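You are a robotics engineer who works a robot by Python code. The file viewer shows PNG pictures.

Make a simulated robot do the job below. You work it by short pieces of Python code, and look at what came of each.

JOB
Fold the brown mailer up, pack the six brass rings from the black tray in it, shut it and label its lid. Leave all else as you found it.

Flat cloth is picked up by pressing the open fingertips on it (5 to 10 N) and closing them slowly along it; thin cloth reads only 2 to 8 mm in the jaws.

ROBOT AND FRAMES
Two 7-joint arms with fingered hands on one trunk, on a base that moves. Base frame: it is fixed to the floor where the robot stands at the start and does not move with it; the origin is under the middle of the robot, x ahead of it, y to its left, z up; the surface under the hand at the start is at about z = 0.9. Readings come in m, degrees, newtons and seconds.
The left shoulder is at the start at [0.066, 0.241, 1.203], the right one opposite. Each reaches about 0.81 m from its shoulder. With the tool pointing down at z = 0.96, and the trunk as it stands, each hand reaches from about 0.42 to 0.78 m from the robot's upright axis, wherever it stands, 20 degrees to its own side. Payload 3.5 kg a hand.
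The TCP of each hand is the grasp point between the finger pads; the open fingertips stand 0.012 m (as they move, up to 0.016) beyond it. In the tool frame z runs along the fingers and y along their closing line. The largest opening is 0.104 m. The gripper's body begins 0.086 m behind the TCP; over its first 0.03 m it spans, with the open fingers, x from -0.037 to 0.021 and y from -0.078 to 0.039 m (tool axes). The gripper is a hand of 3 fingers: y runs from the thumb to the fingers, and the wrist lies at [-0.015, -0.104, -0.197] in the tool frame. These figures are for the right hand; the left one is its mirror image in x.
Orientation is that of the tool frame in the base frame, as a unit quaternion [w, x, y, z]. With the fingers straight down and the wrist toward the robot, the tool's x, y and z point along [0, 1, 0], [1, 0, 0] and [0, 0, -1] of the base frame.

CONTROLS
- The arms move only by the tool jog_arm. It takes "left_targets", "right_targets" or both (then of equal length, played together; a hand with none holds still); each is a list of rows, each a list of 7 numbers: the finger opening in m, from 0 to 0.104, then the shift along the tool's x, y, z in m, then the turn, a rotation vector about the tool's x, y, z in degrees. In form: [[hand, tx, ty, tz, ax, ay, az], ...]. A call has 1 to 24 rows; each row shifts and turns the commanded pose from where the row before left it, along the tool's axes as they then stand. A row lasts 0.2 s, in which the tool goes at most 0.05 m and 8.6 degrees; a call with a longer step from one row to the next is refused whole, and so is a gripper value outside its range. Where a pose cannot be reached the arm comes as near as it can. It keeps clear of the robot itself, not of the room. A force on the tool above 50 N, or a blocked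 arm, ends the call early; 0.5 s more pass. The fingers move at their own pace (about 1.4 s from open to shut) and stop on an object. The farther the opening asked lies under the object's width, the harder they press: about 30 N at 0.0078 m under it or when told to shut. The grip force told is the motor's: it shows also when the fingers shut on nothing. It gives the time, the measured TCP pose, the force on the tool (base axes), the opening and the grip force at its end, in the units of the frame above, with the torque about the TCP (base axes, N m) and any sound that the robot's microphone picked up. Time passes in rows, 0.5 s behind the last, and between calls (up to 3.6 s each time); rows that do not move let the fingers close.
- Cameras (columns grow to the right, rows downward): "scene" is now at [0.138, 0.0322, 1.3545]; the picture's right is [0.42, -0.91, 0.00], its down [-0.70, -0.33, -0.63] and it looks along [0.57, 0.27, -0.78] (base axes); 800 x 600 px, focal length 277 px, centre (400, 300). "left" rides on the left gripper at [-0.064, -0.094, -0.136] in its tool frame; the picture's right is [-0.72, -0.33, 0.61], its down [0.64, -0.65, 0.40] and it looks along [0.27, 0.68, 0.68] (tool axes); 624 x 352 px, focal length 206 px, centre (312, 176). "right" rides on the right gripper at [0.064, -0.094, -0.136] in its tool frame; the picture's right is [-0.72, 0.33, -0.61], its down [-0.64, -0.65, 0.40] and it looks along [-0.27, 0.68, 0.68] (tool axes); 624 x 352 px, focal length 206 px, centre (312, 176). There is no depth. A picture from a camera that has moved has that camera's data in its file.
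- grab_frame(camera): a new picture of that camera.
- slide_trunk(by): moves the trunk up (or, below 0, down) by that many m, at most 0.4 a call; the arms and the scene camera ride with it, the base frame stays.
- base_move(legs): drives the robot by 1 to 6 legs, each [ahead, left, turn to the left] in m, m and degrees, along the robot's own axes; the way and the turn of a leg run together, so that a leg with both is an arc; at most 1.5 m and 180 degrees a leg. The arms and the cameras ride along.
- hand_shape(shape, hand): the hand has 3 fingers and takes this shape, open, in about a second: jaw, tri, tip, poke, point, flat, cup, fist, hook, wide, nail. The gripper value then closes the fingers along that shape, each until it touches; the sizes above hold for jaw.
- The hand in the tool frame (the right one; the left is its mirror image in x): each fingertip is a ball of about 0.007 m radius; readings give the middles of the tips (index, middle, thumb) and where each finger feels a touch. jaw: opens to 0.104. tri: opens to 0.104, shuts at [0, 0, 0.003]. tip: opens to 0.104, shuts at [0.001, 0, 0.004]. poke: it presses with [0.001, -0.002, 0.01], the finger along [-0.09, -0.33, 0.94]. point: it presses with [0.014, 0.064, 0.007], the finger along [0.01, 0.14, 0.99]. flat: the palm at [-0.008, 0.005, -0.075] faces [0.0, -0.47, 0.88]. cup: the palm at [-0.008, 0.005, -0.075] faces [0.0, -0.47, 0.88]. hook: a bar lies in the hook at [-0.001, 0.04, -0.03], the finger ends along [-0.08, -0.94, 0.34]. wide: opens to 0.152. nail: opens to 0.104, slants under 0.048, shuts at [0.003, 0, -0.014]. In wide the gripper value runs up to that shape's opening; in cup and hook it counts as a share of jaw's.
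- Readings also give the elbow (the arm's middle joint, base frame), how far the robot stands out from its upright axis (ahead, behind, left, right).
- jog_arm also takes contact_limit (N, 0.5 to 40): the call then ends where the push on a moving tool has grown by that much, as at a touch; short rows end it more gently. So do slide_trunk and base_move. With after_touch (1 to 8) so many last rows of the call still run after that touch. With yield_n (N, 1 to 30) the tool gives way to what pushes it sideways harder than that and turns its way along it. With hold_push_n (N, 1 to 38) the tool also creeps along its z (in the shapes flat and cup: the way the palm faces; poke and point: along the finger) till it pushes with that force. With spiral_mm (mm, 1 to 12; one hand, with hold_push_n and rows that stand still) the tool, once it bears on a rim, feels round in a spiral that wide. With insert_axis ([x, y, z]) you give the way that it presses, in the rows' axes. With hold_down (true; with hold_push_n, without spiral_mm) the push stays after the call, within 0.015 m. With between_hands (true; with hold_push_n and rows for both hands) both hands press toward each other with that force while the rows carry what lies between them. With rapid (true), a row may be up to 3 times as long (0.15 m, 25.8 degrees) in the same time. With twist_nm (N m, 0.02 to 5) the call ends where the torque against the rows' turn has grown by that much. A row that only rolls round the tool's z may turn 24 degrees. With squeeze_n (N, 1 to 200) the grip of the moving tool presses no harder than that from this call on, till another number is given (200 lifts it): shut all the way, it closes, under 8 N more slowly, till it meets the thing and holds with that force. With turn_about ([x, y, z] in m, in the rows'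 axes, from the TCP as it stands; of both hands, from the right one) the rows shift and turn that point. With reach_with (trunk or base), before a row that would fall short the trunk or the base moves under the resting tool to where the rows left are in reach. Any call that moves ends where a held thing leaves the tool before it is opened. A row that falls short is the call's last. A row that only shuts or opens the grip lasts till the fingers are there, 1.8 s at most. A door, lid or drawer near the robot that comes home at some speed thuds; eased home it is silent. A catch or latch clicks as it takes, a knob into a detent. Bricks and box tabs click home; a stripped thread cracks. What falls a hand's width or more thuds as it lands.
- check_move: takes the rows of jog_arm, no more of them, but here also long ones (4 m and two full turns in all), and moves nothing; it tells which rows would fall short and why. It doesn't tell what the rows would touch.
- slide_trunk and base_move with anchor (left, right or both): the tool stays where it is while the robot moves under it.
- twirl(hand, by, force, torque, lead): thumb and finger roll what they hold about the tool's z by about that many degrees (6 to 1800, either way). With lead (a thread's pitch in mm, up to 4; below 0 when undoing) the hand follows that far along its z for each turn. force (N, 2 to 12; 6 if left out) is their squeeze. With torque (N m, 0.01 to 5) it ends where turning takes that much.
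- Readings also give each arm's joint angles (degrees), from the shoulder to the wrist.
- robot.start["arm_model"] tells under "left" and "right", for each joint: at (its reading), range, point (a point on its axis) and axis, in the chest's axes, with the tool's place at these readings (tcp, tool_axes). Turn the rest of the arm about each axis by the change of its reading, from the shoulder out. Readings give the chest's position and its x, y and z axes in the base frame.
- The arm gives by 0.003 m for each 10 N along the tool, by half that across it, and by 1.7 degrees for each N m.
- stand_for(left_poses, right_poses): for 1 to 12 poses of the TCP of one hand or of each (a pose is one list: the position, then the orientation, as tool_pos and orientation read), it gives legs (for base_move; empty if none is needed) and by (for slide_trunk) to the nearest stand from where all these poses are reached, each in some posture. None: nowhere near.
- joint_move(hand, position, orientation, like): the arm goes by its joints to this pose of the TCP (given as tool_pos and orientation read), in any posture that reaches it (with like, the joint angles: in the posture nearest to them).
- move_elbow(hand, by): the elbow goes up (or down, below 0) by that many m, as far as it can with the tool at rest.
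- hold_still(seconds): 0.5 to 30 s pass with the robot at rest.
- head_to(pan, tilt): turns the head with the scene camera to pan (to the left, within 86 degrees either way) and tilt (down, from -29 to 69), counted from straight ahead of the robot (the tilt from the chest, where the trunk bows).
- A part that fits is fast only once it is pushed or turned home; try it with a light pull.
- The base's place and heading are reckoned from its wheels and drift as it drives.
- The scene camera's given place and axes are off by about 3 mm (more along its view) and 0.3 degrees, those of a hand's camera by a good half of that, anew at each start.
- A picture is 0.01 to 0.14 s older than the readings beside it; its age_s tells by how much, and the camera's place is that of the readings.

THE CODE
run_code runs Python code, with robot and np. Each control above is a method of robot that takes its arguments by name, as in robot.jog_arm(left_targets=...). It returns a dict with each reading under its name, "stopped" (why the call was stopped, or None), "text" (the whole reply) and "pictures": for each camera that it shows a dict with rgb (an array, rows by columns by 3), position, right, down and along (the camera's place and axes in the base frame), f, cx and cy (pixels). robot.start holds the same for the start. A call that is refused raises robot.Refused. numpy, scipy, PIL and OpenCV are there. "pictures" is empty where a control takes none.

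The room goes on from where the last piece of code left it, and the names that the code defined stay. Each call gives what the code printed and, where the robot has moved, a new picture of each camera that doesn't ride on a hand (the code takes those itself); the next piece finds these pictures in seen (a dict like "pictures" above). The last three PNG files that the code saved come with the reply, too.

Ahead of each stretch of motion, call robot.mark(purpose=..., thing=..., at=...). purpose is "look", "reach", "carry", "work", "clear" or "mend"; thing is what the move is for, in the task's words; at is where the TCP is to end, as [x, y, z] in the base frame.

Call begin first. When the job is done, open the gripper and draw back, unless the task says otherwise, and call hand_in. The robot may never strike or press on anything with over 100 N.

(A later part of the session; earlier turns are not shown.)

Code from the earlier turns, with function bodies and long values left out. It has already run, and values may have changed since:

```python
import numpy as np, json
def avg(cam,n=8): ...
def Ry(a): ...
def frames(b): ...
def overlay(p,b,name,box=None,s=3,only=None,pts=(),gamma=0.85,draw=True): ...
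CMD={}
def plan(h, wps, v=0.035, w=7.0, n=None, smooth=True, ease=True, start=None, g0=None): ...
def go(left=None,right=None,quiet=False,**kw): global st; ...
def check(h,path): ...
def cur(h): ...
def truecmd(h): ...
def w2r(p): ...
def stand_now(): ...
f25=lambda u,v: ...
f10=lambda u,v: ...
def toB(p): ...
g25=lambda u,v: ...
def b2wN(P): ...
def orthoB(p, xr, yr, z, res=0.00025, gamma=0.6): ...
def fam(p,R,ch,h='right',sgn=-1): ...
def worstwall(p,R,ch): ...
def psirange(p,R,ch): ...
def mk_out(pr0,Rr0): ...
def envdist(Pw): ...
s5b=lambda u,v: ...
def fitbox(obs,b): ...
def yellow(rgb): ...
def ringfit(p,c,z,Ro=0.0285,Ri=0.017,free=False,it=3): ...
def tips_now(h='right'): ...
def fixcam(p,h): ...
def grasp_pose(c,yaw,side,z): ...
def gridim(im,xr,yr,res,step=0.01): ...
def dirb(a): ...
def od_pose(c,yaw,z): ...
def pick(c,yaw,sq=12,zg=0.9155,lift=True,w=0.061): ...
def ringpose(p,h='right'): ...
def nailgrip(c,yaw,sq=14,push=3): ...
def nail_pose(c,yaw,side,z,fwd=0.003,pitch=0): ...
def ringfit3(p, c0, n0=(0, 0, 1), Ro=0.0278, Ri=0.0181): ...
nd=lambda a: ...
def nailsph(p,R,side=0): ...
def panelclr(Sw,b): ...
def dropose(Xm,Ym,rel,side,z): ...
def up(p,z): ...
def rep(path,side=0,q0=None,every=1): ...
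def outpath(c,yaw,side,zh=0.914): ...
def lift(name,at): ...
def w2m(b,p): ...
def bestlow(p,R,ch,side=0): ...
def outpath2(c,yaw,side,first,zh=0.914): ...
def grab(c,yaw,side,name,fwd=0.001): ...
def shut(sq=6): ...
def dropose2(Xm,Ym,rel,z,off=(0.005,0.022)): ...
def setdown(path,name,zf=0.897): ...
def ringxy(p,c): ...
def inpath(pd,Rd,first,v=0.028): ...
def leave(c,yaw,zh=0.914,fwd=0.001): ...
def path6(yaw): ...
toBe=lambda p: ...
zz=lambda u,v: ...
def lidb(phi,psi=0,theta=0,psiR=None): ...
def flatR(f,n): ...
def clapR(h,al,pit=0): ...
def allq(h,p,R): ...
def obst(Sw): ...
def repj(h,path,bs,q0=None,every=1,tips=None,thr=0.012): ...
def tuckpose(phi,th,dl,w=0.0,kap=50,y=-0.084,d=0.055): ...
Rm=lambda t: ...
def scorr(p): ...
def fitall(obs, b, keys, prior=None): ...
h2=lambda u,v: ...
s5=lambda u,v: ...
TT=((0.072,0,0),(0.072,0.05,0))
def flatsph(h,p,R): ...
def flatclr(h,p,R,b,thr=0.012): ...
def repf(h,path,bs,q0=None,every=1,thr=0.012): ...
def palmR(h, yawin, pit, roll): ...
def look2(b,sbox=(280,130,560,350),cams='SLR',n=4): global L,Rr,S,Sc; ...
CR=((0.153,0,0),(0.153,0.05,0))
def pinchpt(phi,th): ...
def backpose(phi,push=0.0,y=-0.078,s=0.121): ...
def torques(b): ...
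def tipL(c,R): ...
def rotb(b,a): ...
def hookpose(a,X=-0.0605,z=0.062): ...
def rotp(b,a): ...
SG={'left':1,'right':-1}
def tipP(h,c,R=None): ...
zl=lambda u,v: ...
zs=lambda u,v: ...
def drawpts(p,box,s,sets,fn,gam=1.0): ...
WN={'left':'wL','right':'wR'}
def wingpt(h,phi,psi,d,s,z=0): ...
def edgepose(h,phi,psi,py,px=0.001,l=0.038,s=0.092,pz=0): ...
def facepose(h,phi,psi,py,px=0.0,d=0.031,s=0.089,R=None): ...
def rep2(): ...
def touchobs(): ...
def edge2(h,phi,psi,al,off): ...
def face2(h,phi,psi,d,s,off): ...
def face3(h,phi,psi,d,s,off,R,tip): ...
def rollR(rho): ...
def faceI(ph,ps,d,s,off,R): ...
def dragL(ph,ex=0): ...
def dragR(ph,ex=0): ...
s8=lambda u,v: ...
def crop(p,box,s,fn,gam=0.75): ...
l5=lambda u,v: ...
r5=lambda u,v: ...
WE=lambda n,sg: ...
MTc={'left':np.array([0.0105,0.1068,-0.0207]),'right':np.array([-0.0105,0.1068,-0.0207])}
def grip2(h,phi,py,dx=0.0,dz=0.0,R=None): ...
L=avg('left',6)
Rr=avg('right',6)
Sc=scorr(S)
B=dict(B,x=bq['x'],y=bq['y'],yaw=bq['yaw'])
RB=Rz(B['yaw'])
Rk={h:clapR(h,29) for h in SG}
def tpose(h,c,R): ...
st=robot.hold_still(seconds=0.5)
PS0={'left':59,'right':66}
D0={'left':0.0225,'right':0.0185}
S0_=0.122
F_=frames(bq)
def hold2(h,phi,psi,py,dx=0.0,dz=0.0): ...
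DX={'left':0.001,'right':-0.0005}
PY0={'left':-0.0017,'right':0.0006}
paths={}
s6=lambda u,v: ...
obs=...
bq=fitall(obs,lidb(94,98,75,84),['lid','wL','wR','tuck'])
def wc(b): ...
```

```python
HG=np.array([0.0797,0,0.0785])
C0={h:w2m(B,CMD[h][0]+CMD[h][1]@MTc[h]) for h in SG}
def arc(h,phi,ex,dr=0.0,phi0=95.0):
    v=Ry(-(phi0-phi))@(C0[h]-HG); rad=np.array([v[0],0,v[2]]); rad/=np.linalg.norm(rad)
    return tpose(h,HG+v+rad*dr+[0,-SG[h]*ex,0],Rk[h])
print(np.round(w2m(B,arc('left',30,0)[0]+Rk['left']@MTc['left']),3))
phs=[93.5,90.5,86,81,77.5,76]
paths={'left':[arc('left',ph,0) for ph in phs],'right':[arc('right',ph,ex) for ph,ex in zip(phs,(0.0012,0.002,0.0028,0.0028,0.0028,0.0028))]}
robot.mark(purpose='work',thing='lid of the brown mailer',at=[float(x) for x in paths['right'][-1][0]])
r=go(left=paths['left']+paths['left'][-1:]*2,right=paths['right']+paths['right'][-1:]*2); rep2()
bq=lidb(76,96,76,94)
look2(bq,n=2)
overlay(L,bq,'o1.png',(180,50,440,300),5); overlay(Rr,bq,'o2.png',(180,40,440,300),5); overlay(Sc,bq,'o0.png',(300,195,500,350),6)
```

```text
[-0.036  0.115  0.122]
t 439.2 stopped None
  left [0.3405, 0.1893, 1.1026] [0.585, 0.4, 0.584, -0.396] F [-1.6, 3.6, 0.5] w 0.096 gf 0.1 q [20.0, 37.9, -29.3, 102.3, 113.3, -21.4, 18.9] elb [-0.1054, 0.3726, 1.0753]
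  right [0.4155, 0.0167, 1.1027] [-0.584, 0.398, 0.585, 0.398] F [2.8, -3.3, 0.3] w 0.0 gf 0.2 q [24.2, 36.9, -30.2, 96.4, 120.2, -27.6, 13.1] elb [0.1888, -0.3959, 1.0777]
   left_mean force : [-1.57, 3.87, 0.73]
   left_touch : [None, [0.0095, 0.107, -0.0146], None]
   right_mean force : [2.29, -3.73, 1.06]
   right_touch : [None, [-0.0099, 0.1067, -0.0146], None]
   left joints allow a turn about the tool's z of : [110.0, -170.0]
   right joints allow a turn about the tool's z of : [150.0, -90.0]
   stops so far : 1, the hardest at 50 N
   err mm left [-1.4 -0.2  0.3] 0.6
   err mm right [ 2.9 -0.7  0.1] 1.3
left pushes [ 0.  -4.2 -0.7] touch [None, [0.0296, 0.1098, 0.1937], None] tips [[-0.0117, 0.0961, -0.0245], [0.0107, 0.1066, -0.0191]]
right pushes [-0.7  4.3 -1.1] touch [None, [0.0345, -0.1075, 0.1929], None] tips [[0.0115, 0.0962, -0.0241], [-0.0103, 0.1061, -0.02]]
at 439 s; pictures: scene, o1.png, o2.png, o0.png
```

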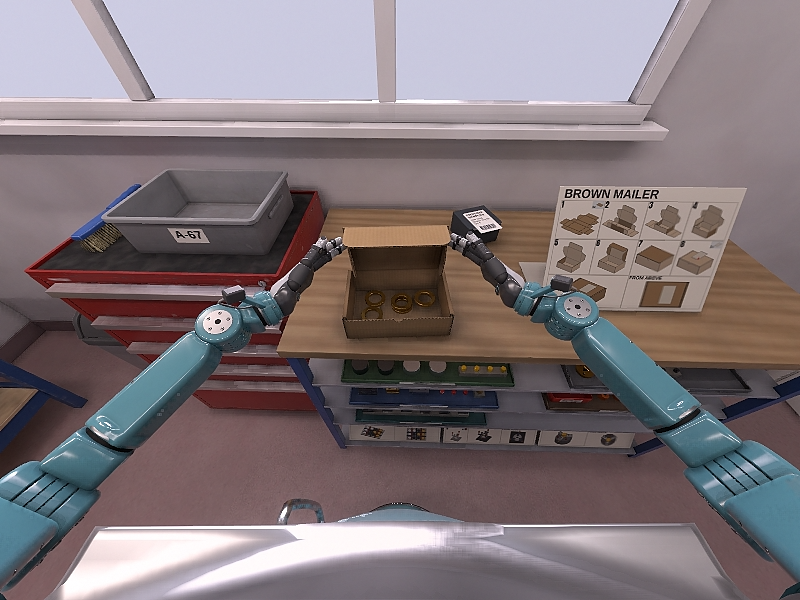

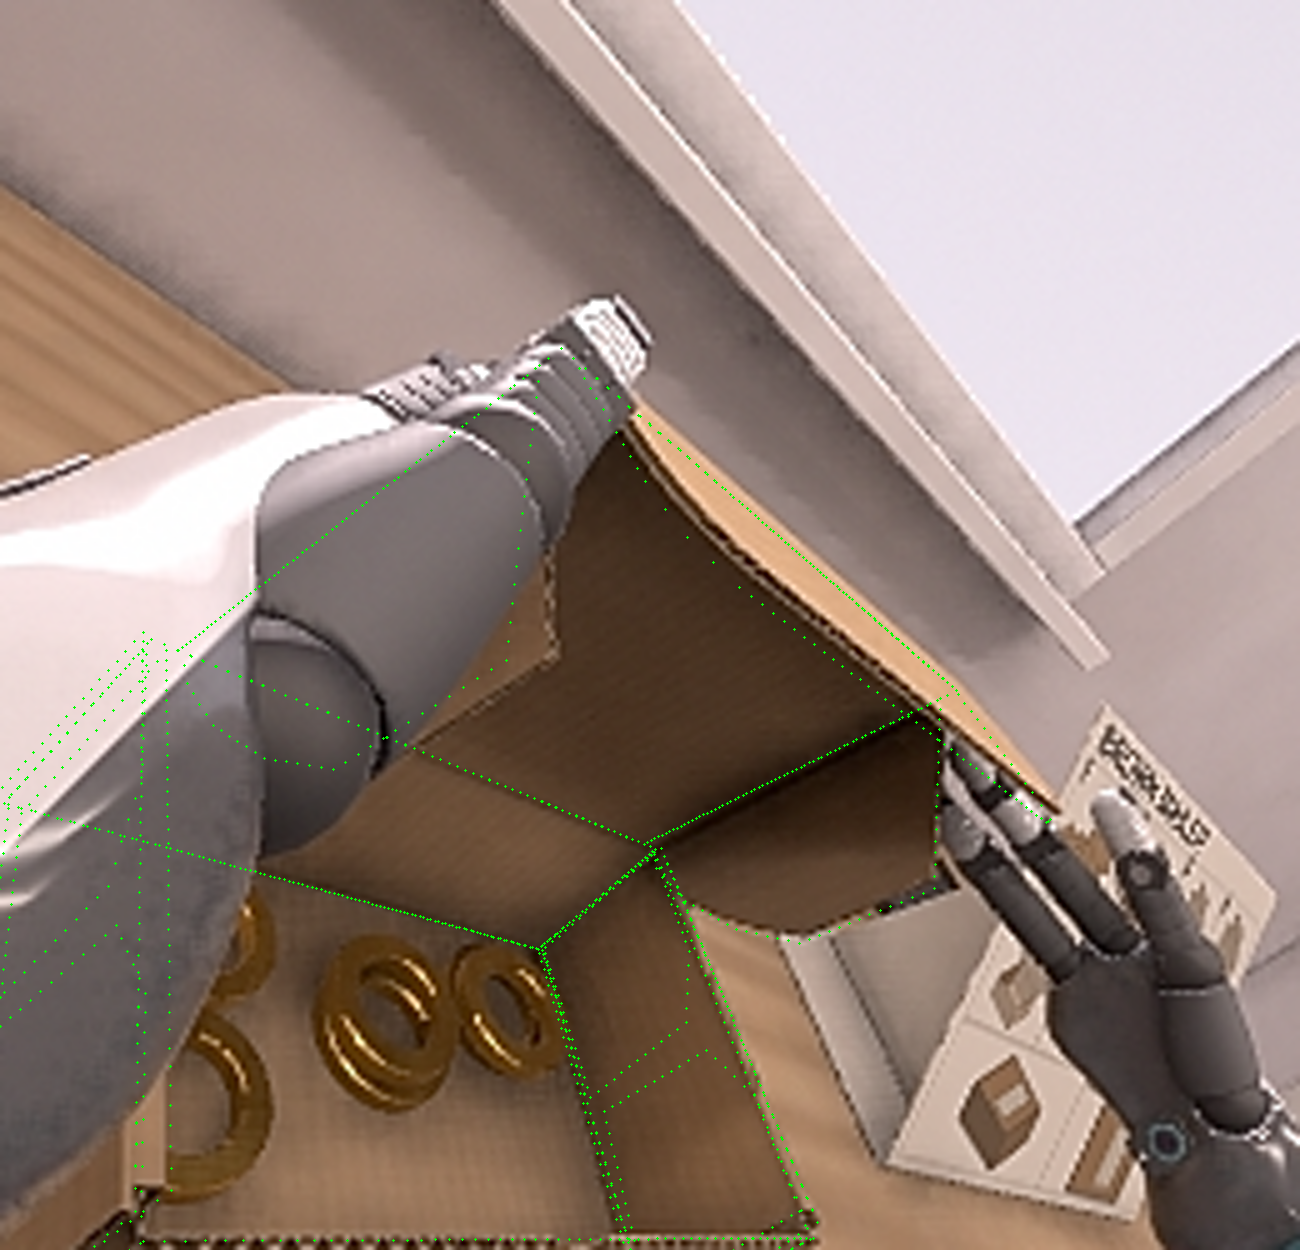

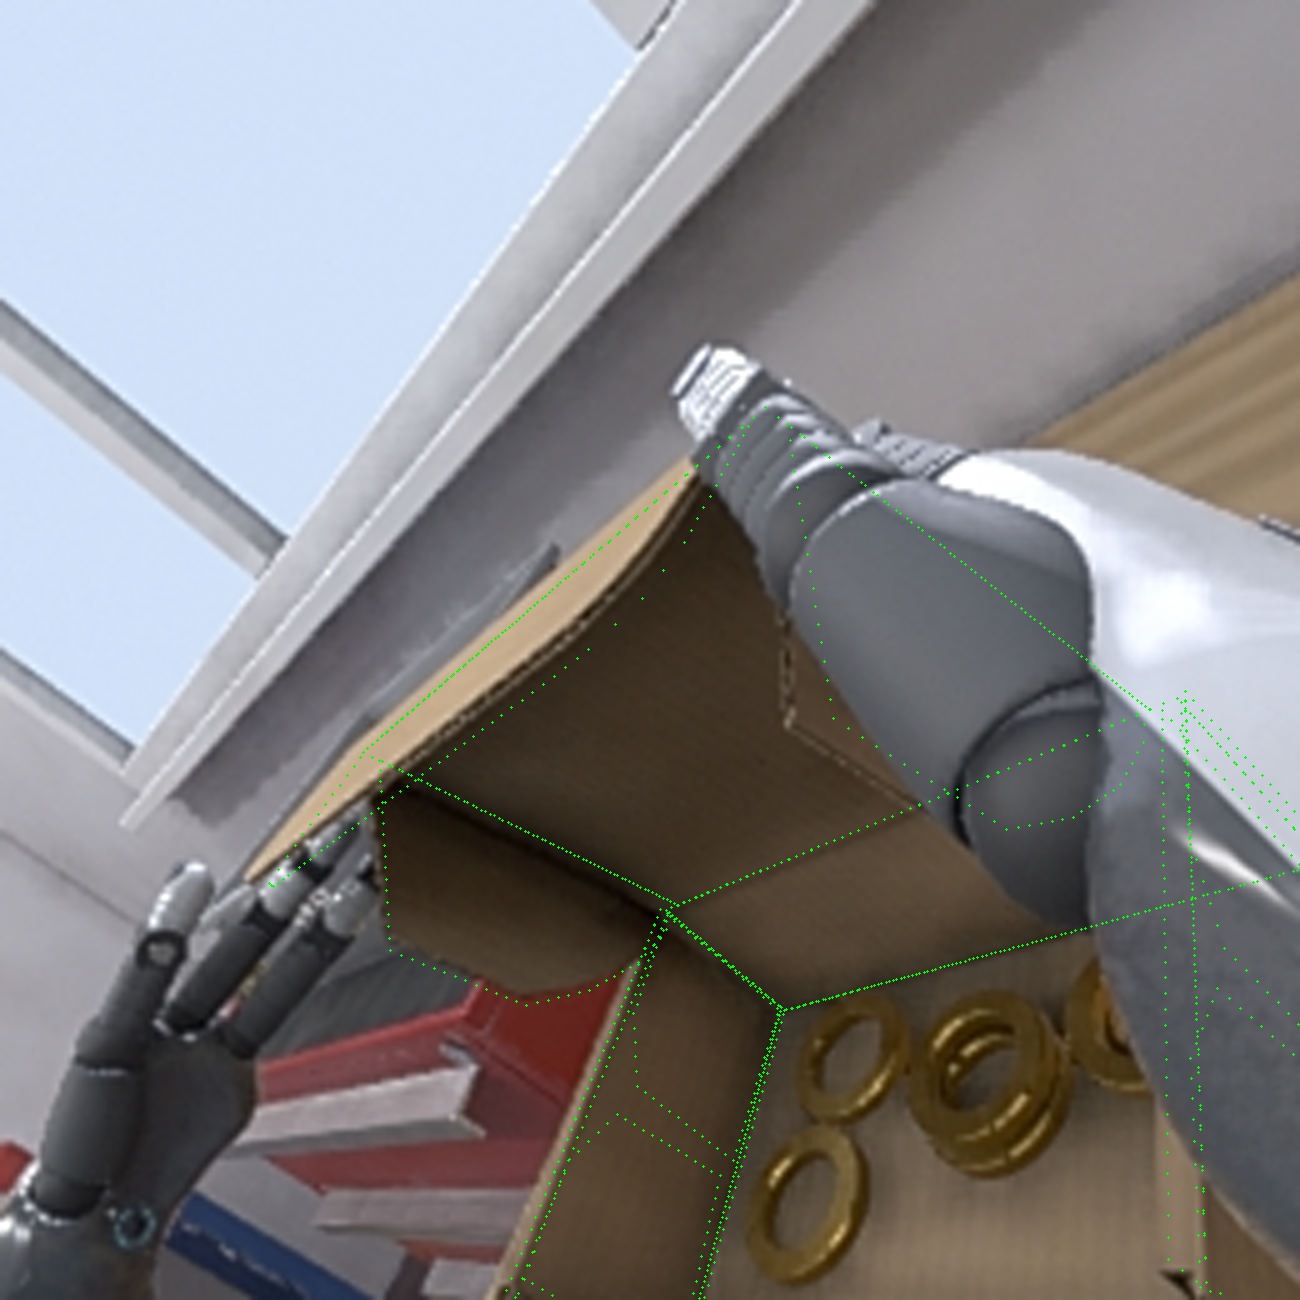

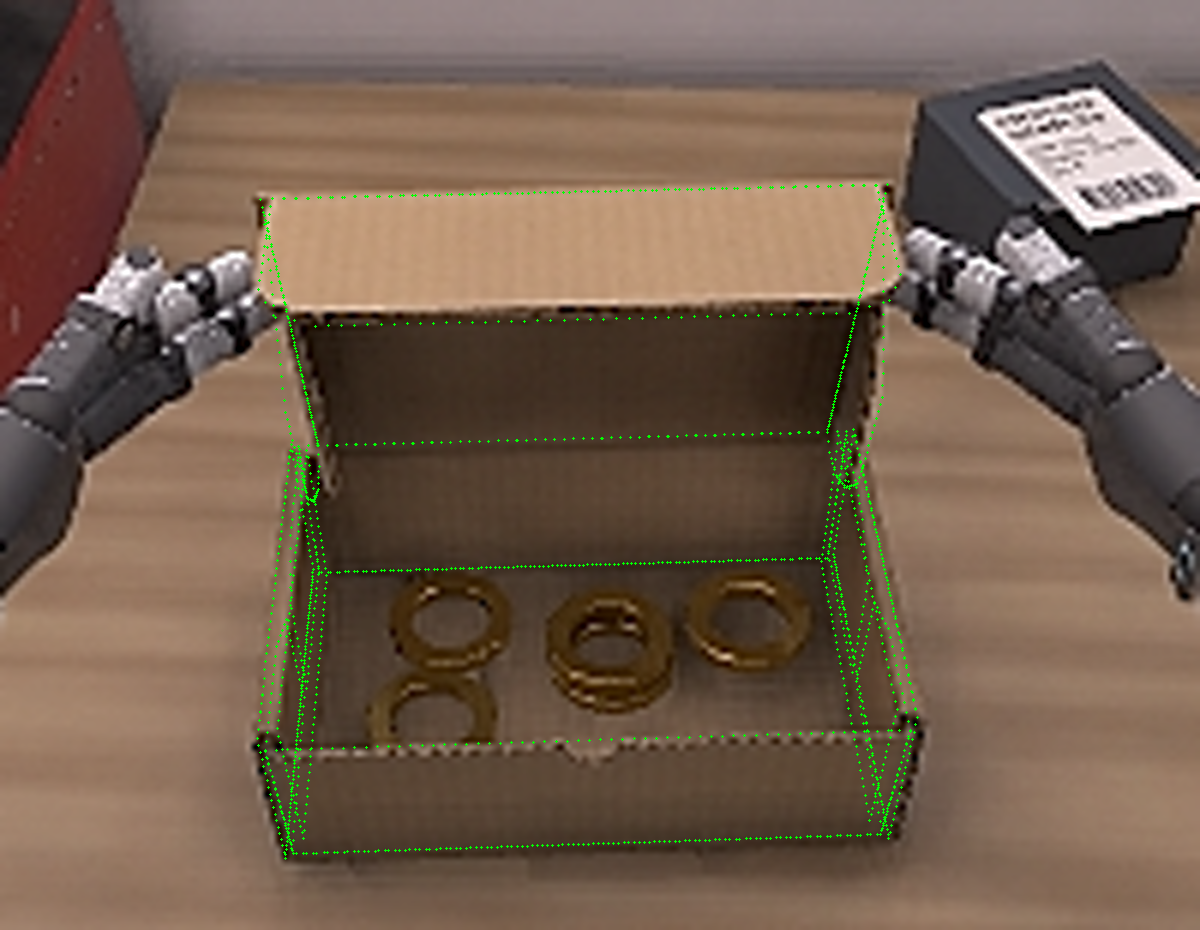

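```python
phs=[73.5,68.5,63,57.5,52.5,50]
paths={'left':[arc('left',ph,-0.0008,0.001) for ph in phs],'right':[arc('right',ph,0.0025,0.001) for ph in phs]}
r=go(left=paths['left']+paths['left'][-1:]*2,right=paths['right']+paths['right'][-1:]*2); rep2()
bq=lidb(51,100,75,96)
look2(bq,n=2)
overlay(L,bq,'o1.png',(180,50,440,300),5); overlay(Rr,bq,'o2.png',(180,40,440,300),5); overlay(Sc,bq,'o0.png',(300,195,500,350),6)
```

```text
t 441.3 stopped None
  left [0.298, 0.1715, 1.0701] [0.582, 0.402, 0.582, -0.401] F [-0.1, 0.4, -0.3] w 0.096 gf 0.0 q [8.5, 36.3, -24.3, 106.7, 115.2, -23.0, 10.7] elb [-0.1485, 0.3503, 1.0551]
  right [0.371, -0.0004, 1.0704] [0.589, -0.394, -0.587, -0.392] F [-1.0, -0.3, -0.6] w 0.0 gf 0.1 q [13.3, 36.8, -25.9, 101.4, 121.7, -28.6, 6.6] elb [0.1474, -0.4166, 1.0637]
   left_mean force : [-0.17, 0.13, 0.23]
   right_mean force : [0.13, -0.33, -0.4]
   left joints allow a turn about the tool's z of : [120.0, -10.0]
   right joints allow a turn about the tool's z of : [170.0, -100.0]
   stops so far : 1, the hardest at 50 N
   err mm left [-1.3 -1.8 -0. ] 0.2
   err mm right [ 0.8 -0.5 -0.7] 0.3
left pushes [ 0.1 -0.2 -0.2] touch [] tips [[-0.0117, 0.0961, -0.0245], [0.0112, 0.1064, -0.0187]]
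right pushes [0.  0.4 0.4] touch [] tips [[0.0115, 0.0962, -0.0241], [-0.011, 0.1069, -0.0195]]
at 441 s; pictures: scene, o1.png, o2.png, o0.png
```

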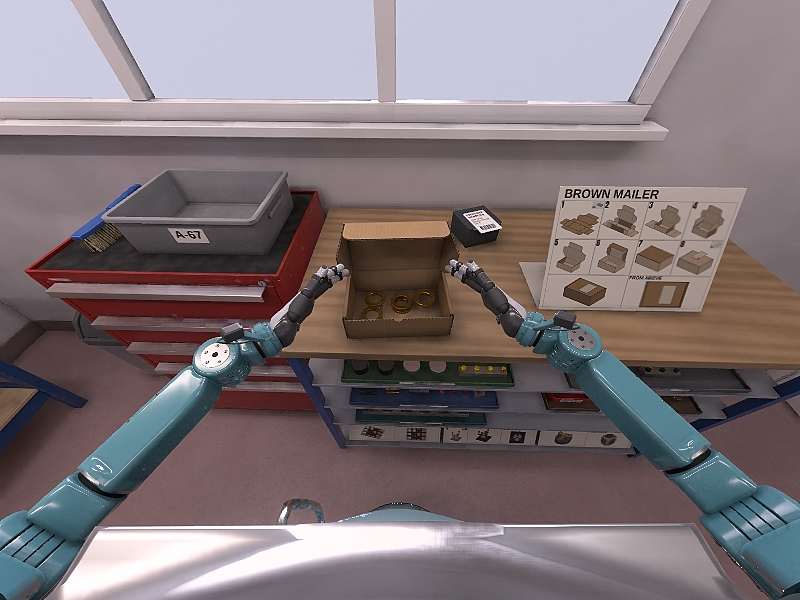

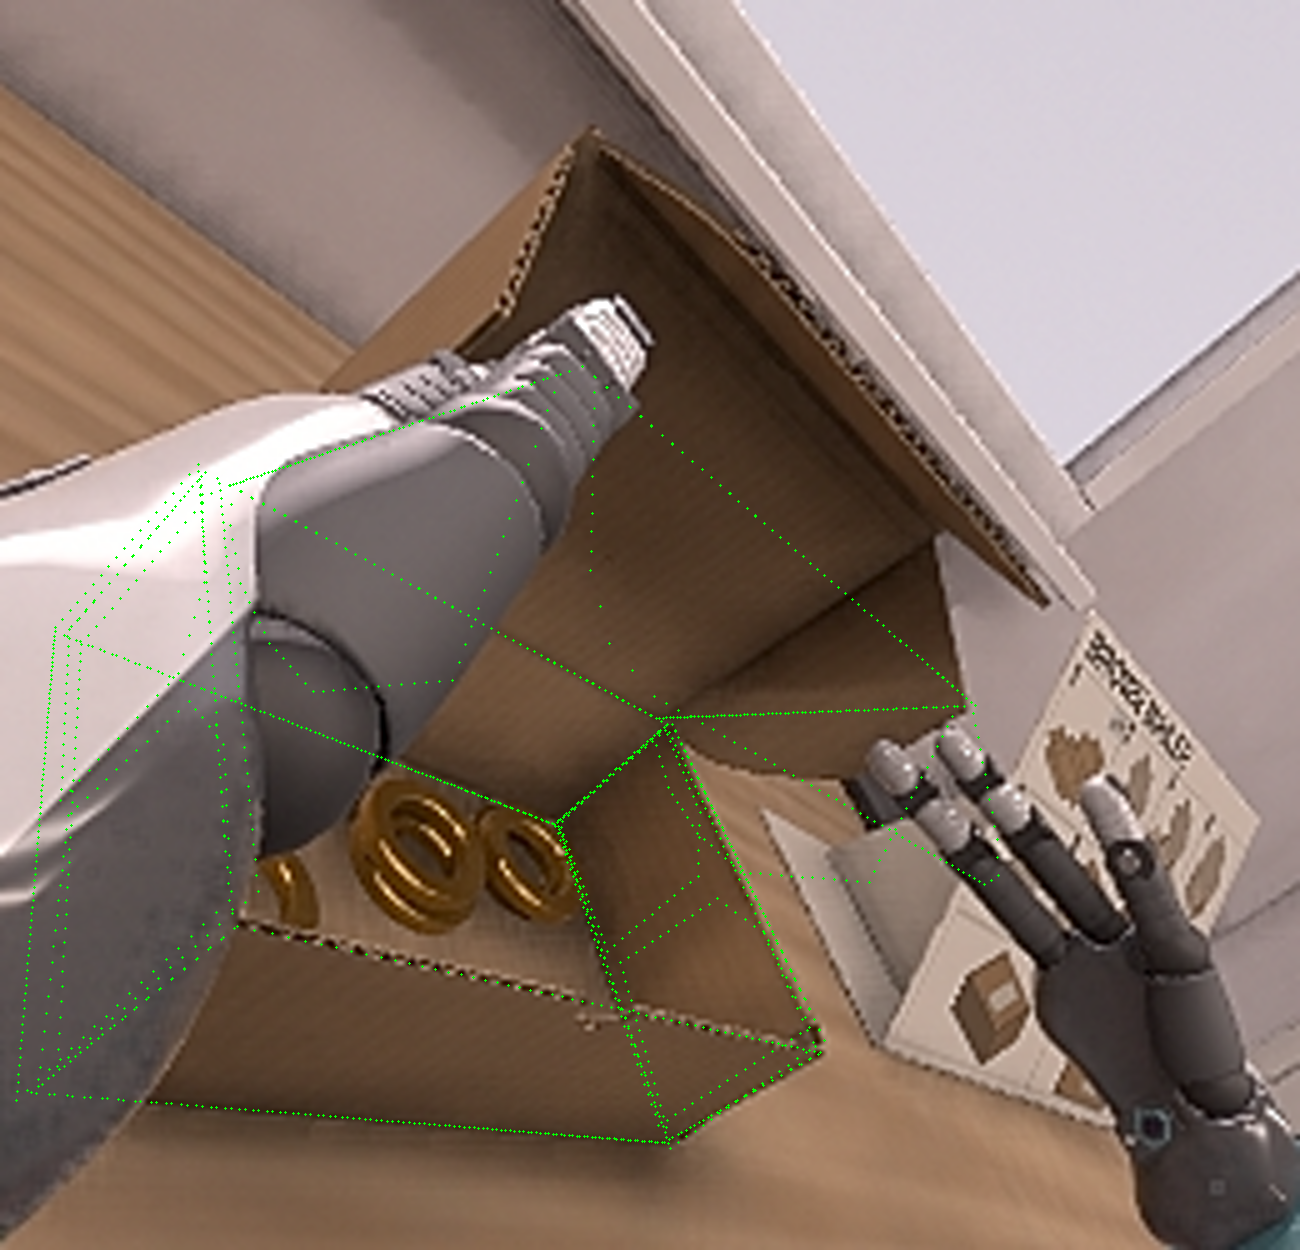

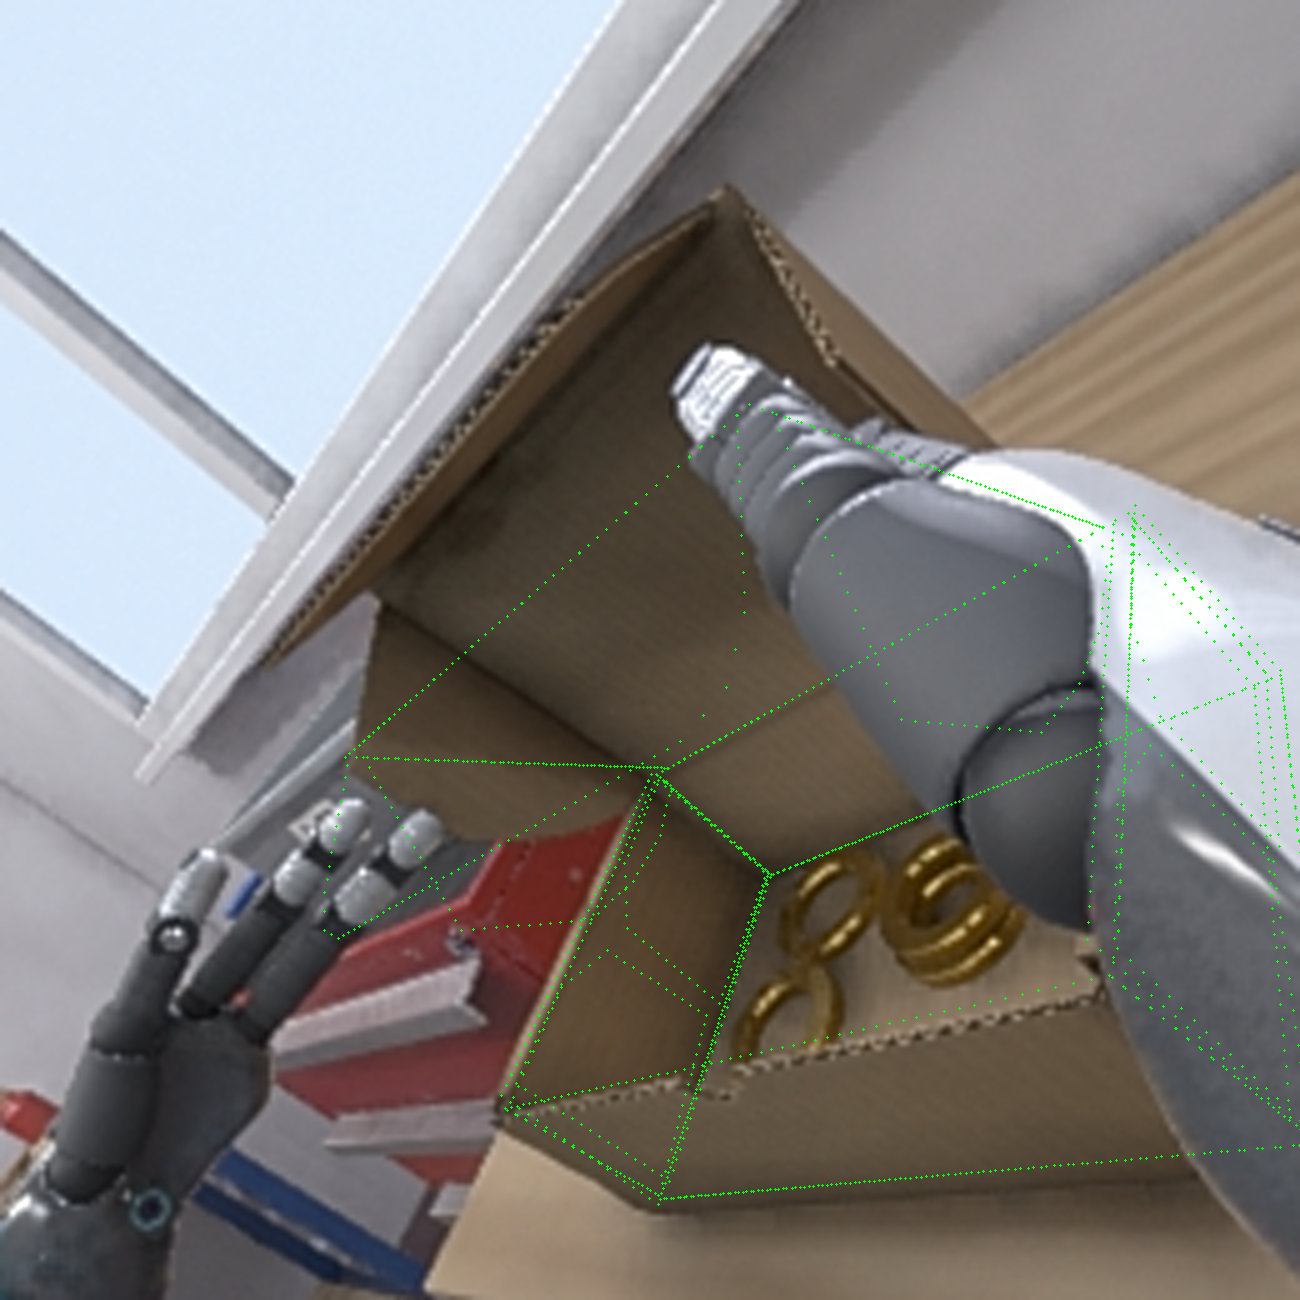

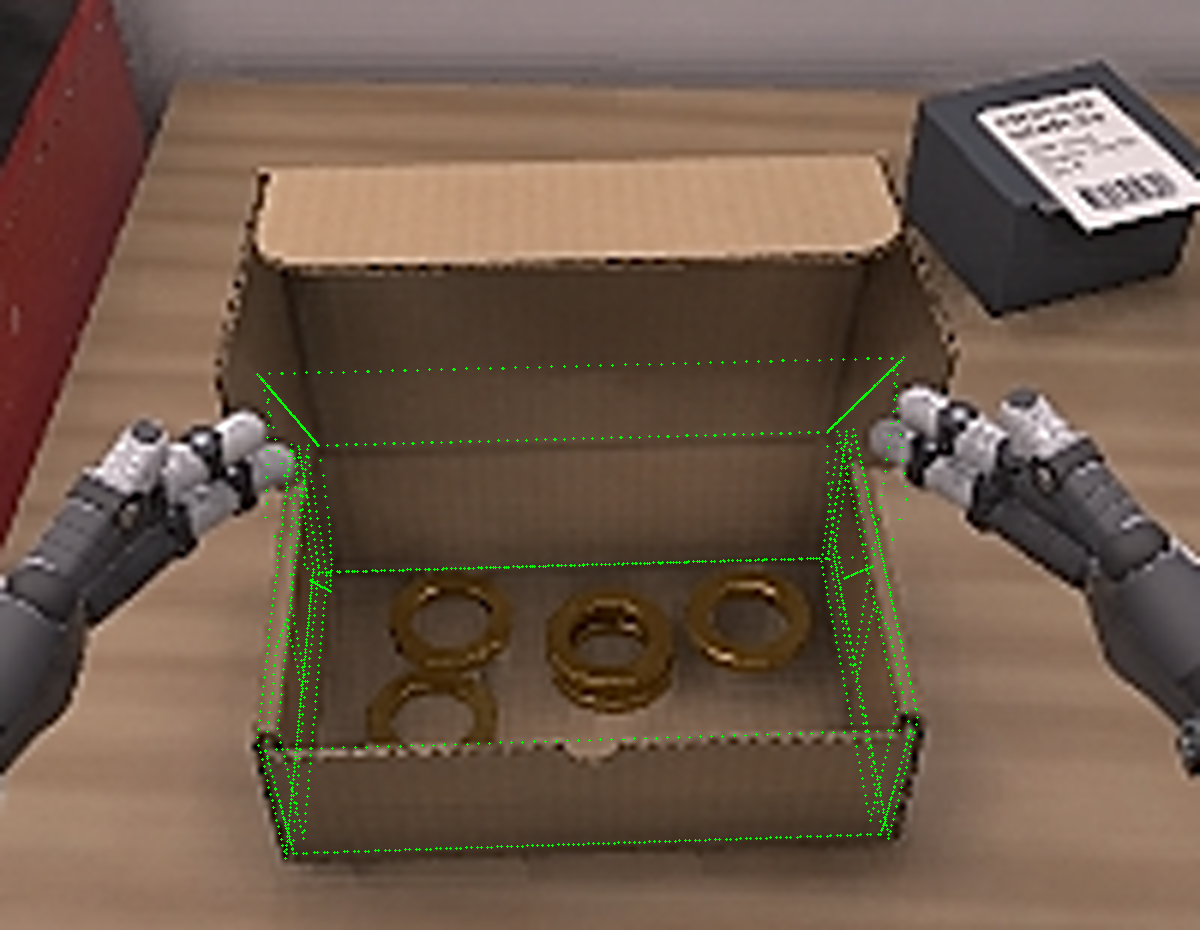

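```python
S=avg('scene',6); L=avg('left',6); Rr=avg('right',6); Sc=scorr(S)
obs=[(Sc,s6(890,836),'m',(-0.0794,-0.1229,0)),(Sc,s6(921,722),'m',(-0.0794,-0.1229,0.081)),(Sc,s6(287,857),'m',(-0.0794,0.1229,0)),(Sc,s6(254,738),'m',(-0.0794,0.1229,0.081)),
 (Sc,s6(214,372),'wL',(0.069,-0.122,0)),(Sc,s6(960,352),'wR',(0.069,0.122,0)),(Sc,s6(350,269),'tuck',TT),(Sc,s6(800,260),'tuck',TT),(Sc,s6(350,168),'lid',CR),(Sc,s6(800,157),'lid',CR),
 (L,l5(500,314),'wL',(0.069,-0.122,0)),(L,l5(968,708),'wR',(0.069,0.122,0)),(L,l5(593,128),'lid',(0.153,0.11,0)),(L,l5(556,826),'m',(0.0766,-0.113,0.0028)),
 (Rr,r5(836,364),'wR',(0.069,0.122,0)),(Rr,r5(347,765),'wL',(0.069,-0.122,0)),(Rr,r5(728,184),'lid',(0.153,-0.11,0)),(Rr,r5(768,876),'m',(0.0766,0.113,0.0028))]
bq=fitall(obs,lidb(81,76,75,72),['x','y','yaw','lid','wL','wR','tuck'])
overlay(L,bq,'o1.png',(180,50,440,300),5); overlay(Rr,bq,'o2.png',(180,40,440,300),5); overlay(Sc,bq,'o0.png',(300,195,500,350),6)
```

```text
res [-0.   1.8 -0.2 -0.1 -1.4  1.6 -0.9  0.6 -0.3 -0.2 -2.9  0.   0.1 -0.1
 -0.2  0.1 -1.1  1.  -0.8  0.7 -1.2  1.7 -1.3  0.3 -0.  -1.2  1.8 -0.2
  1.3 -0.8  1.   0.6]
shift [-3.6  1.3] dyaw -0.06 phi 82.5 {'wL': 76.4, 'wR': 75.1, 'tuck': 76.1}
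at 441 s; pictures: o1.png, o2.png, o0.png
```

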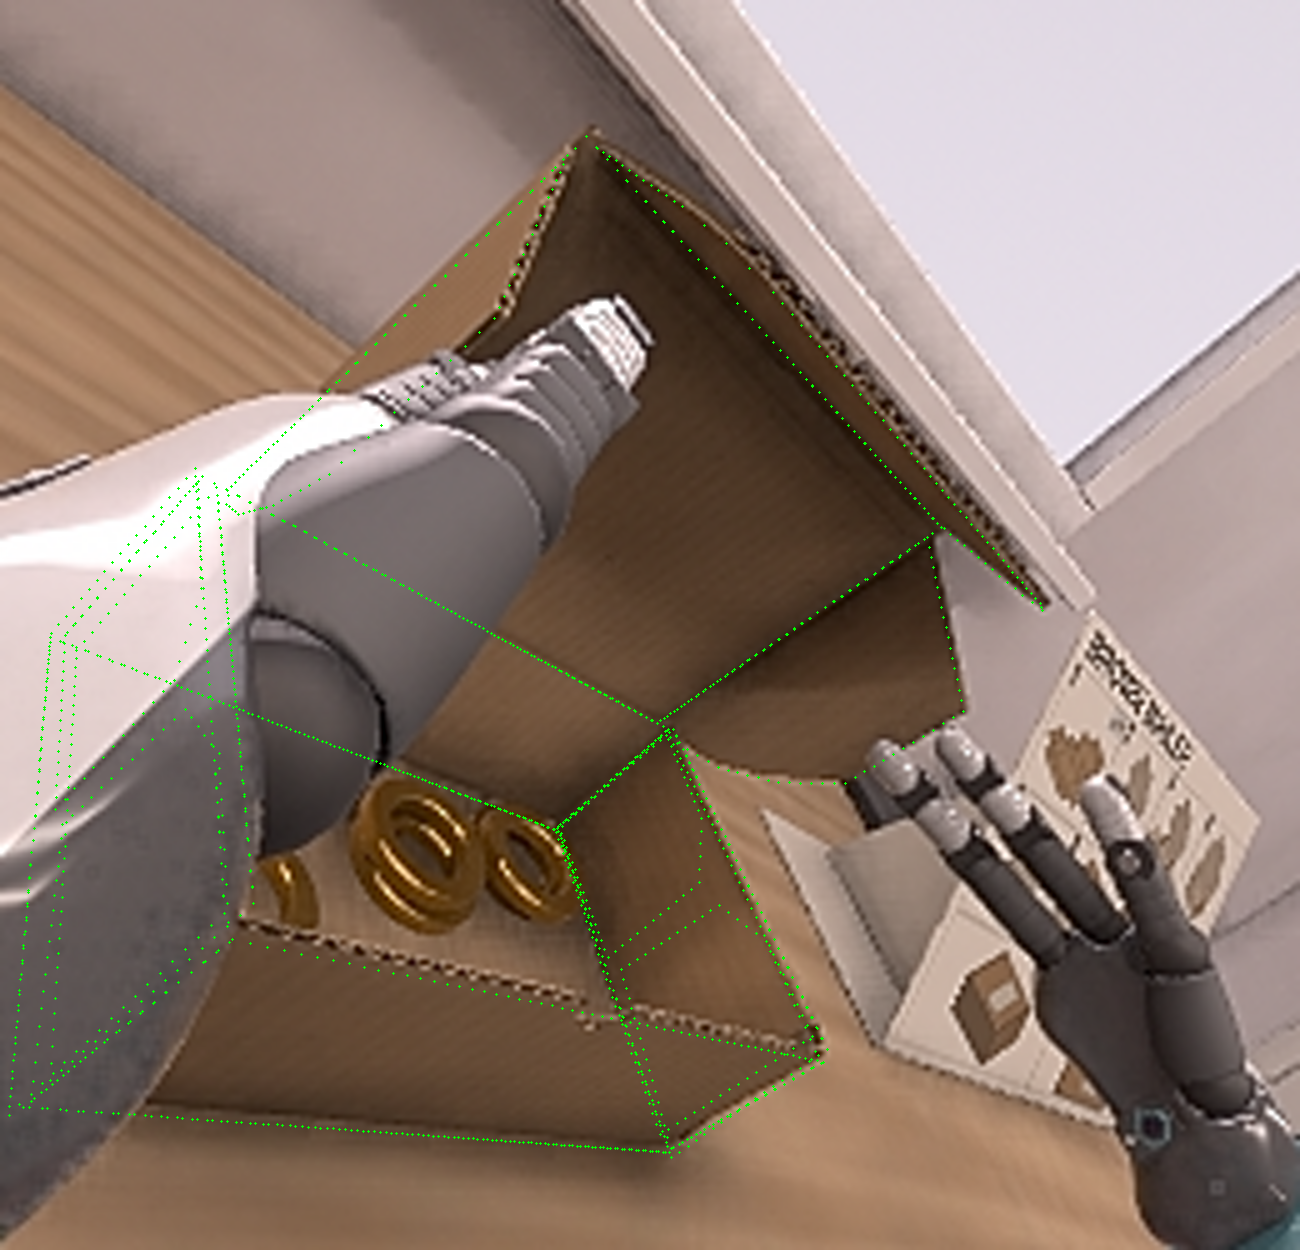

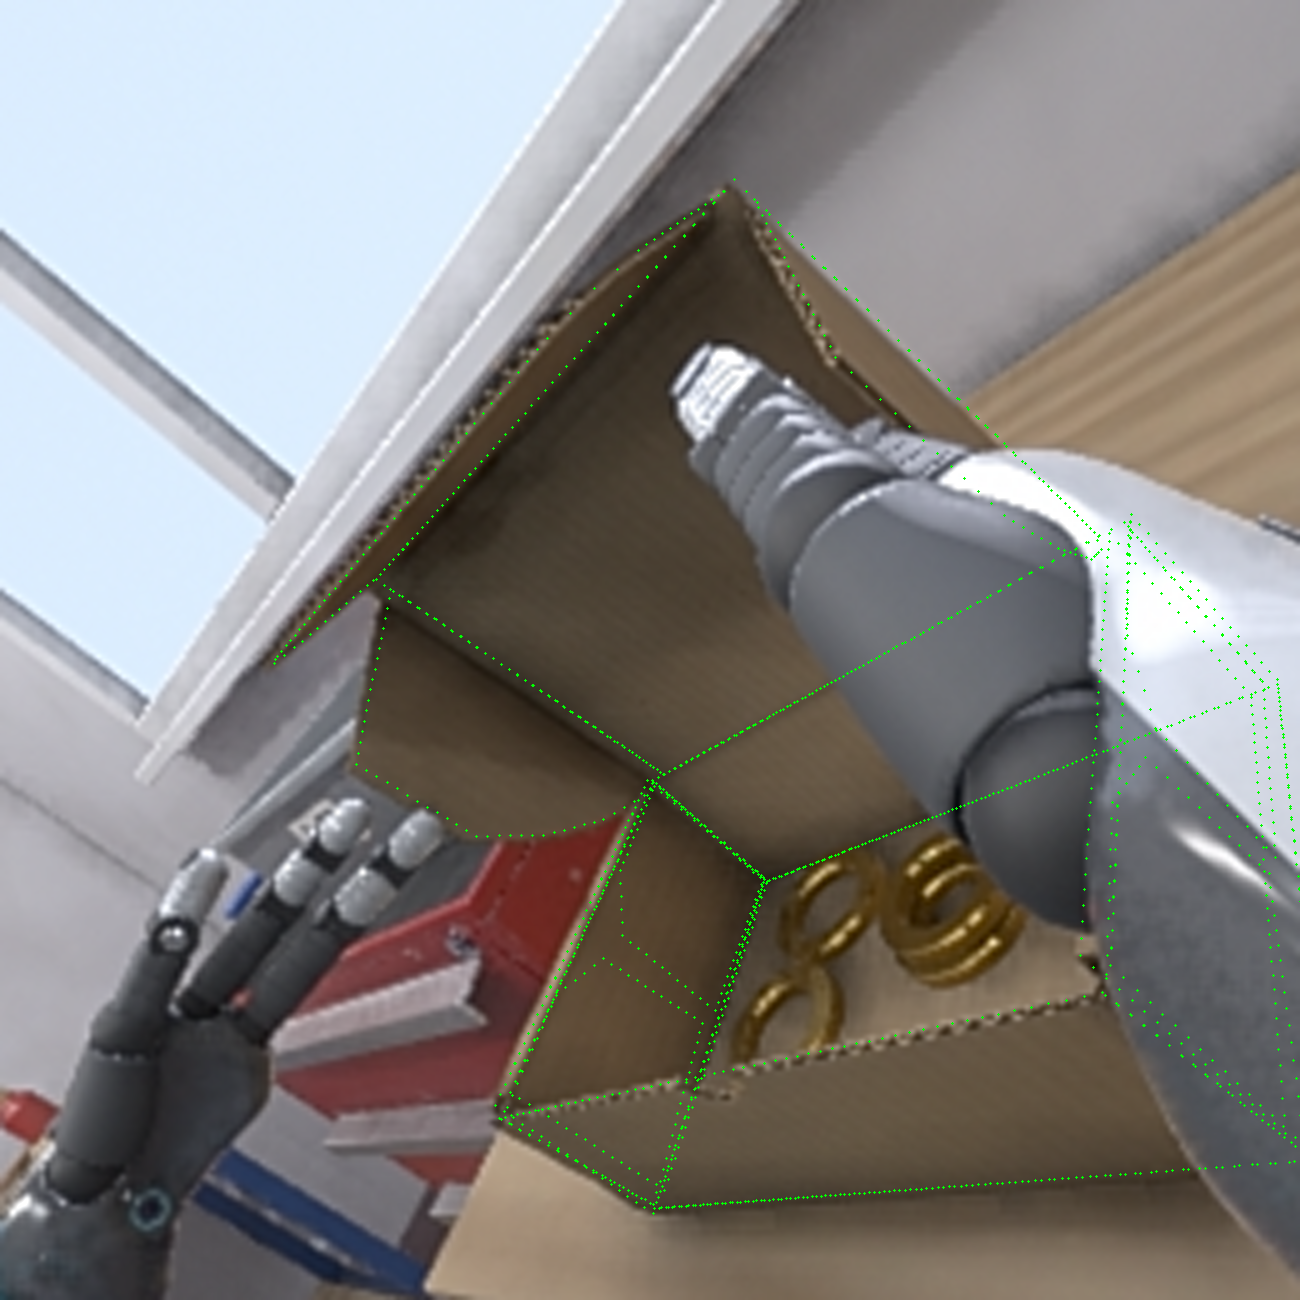

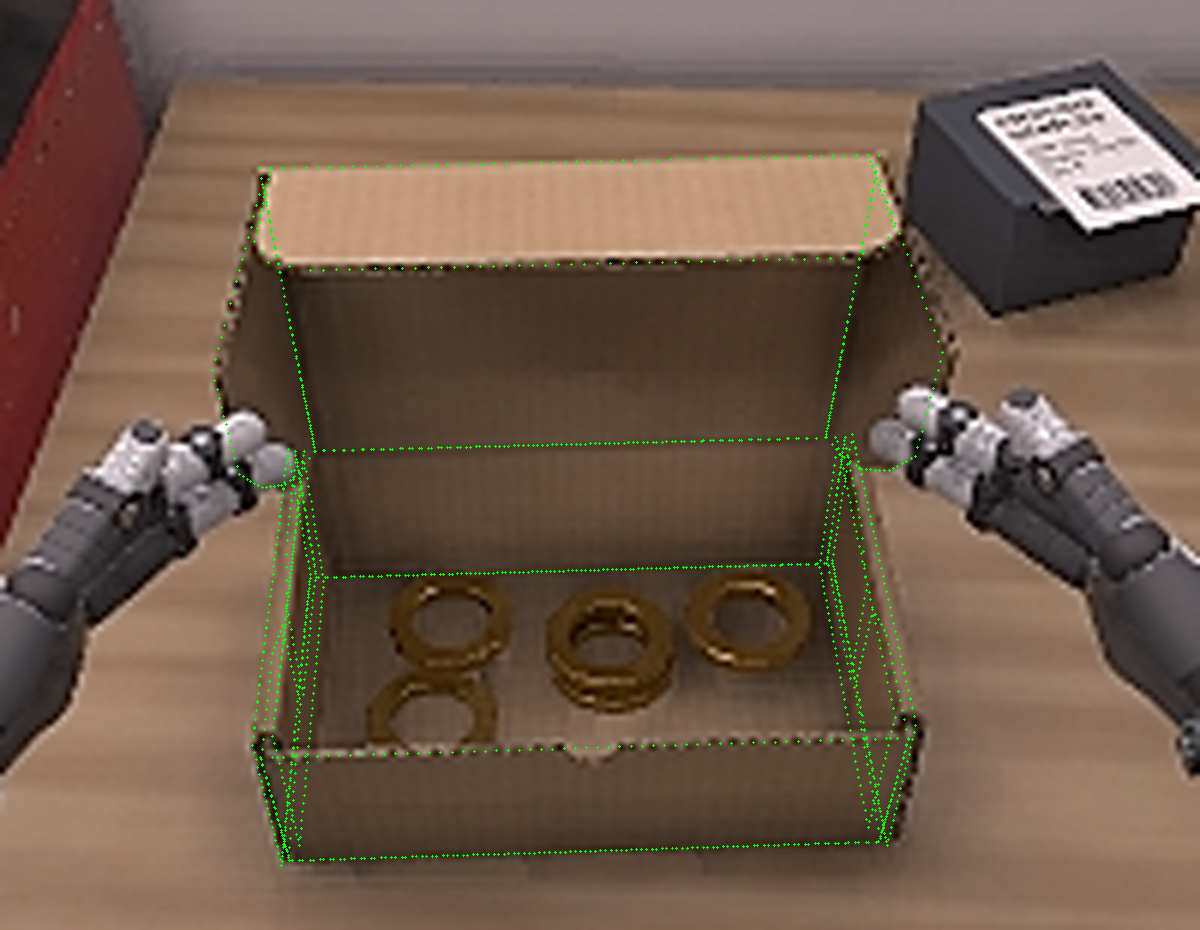

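```python
bq=lidb(81.5,76,75,73)
paths={}
for h in SG:
    g=SG[h]; m0=w2m(B,CMD[h][0]+CMD[h][1]@MTc[h]); print(np.round(m0,3))
    ex={'left':0.0015,'right':-0.001}[h]
    pts=[(-0.019,0.122,0.163),(-0.020,0.138,0.164),(-0.012,0.151,0.165),(0.006,0.151,0.166),(0.023,0.143,0.167),(0.029,0.132,0.168),(0.030,0.122,0.168),(0.030,0.112,0.168),(0.029,0.102,0.168),(0.028,0.095,0.168),(0.028,0.091,0.168)]
    paths[h]=[tpose(h,[x,g*(y+ex),z],Rk[h]) for x,y,z in pts]
    repf(h,paths[h],[bq]*6+[lidb(81.5,a,75) for a in (85,101,116,124,129)]); check(h,paths[h])
```

```text
[-0.015  0.115  0.16 ]
0 [-0.025  0.118  0.163] [7, 37, -23, 108, 116, -23, 11] 36 [] bench 0.168
1 [-0.026  0.134  0.164] [5, 38, -19, 107, 117, -26, 10] 36 [] bench 0.17
2 [-0.018  0.147  0.165] [6, 38, -17, 105, 119, -29, 9] 38 [] bench 0.168
3 [0.    0.147 0.166] [10, 37, -20, 102, 120, -29, 8] 42 ['fing-wL:11'] bench 0.159
4 [0.017 0.139 0.167] [15, 37, -23, 98, 121, -28, 8] 42 ['fing-wL:7'] bench 0.15
5 [0.023 0.128 0.168] [17, 36, -25, 98, 121, -27, 8] 43 ['fing-wL:-2'] bench 0.148
6 [0.024 0.118 0.168] [18, 36, -27, 98, 120, -25, 9] 44 ['fing-wL:-5'] bench 0.147
7 [0.024 0.108 0.168] [19, 35, -29, 98, 119, -24, 10] 44 ['fing-wL:-3'] bench 0.146
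8 [0.023 0.098 0.168] [20, 35, -31, 98, 118, -22, 11] 45 ['fing-wL:-1'] bench 0.147
9 [0.022 0.091 0.168] [20, 35, -32, 99, 117, -21, 12] 45 ['fing-wL:-0'] bench 0.147
10 [0.022 0.087 0.168] [20, 34, -33, 99, 116, -20, 12] 45 ['fing-wL:1'] bench 0.147
check left every row is in reach
left fingertips at the last pose, as now bent (base frame): [[0.428, 0.226, 1.09], [0.44, 0.224, 1.067], [0.384, 0.232, 1.118]]
[-0.013 -0.11   0.161]
0 [-0.025 -0.115  0.163] [12, 39, -25, 102, 125, -29, 5] 39 [] bench 0.147
1 [-0.026 -0.131  0.164] [11, 39, -22, 102, 126, -32, 4] 38 [] bench 0.148
2 [-0.018 -0.144  0.165] [12, 40, -21, 99, 127, -34, 3] 36 [] bench 0.145
3 [ 0.    -0.144  0.166] [16, 39, -24, 95, 129, -35, 3] 35 ['fing-wR:5'] bench 0.139
4 [ 0.017 -0.136  0.167] [20, 36, -24, 92, 126, -36, 4] 38 ['fing-wR:2'] bench 0.135
5 [ 0.023 -0.125  0.168] [21, 36, -27, 91, 125, -34, 5] 38 ['fing-wR:-7'] bench 0.135
6 [ 0.024 -0.115  0.168] [22, 35, -28, 92, 125, -32, 5] 39 ['fing-wR:-7'] bench 0.135
7 [ 0.024 -0.105  0.168] [23, 35, -30, 92, 124, -31, 6] 39 ['fing-wR:-6'] bench 0.135
8 [ 0.023 -0.095  0.168] [23, 34, -31, 93, 123, -29, 6] 40 ['fing-wR:-3'] bench 0.135
9 [ 0.022 -0.088  0.168] [23, 34, -32, 93, 123, -28, 7] 41 ['fing-wR:-2'] bench 0.135
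10 [ 0.022 -0.084  0.168] [24, 34, -33, 94, 122, -27, 7] 41 ['fing-wR:-1'] bench 0.135
check right every row is in reach
right fingertips at the last pose, as now bent (base frame): [[0.499, 0.049, 1.09], [0.507, 0.058, 1.067], [0.471, 0.012, 1.119]]
at 441 s; pictures: scene
```

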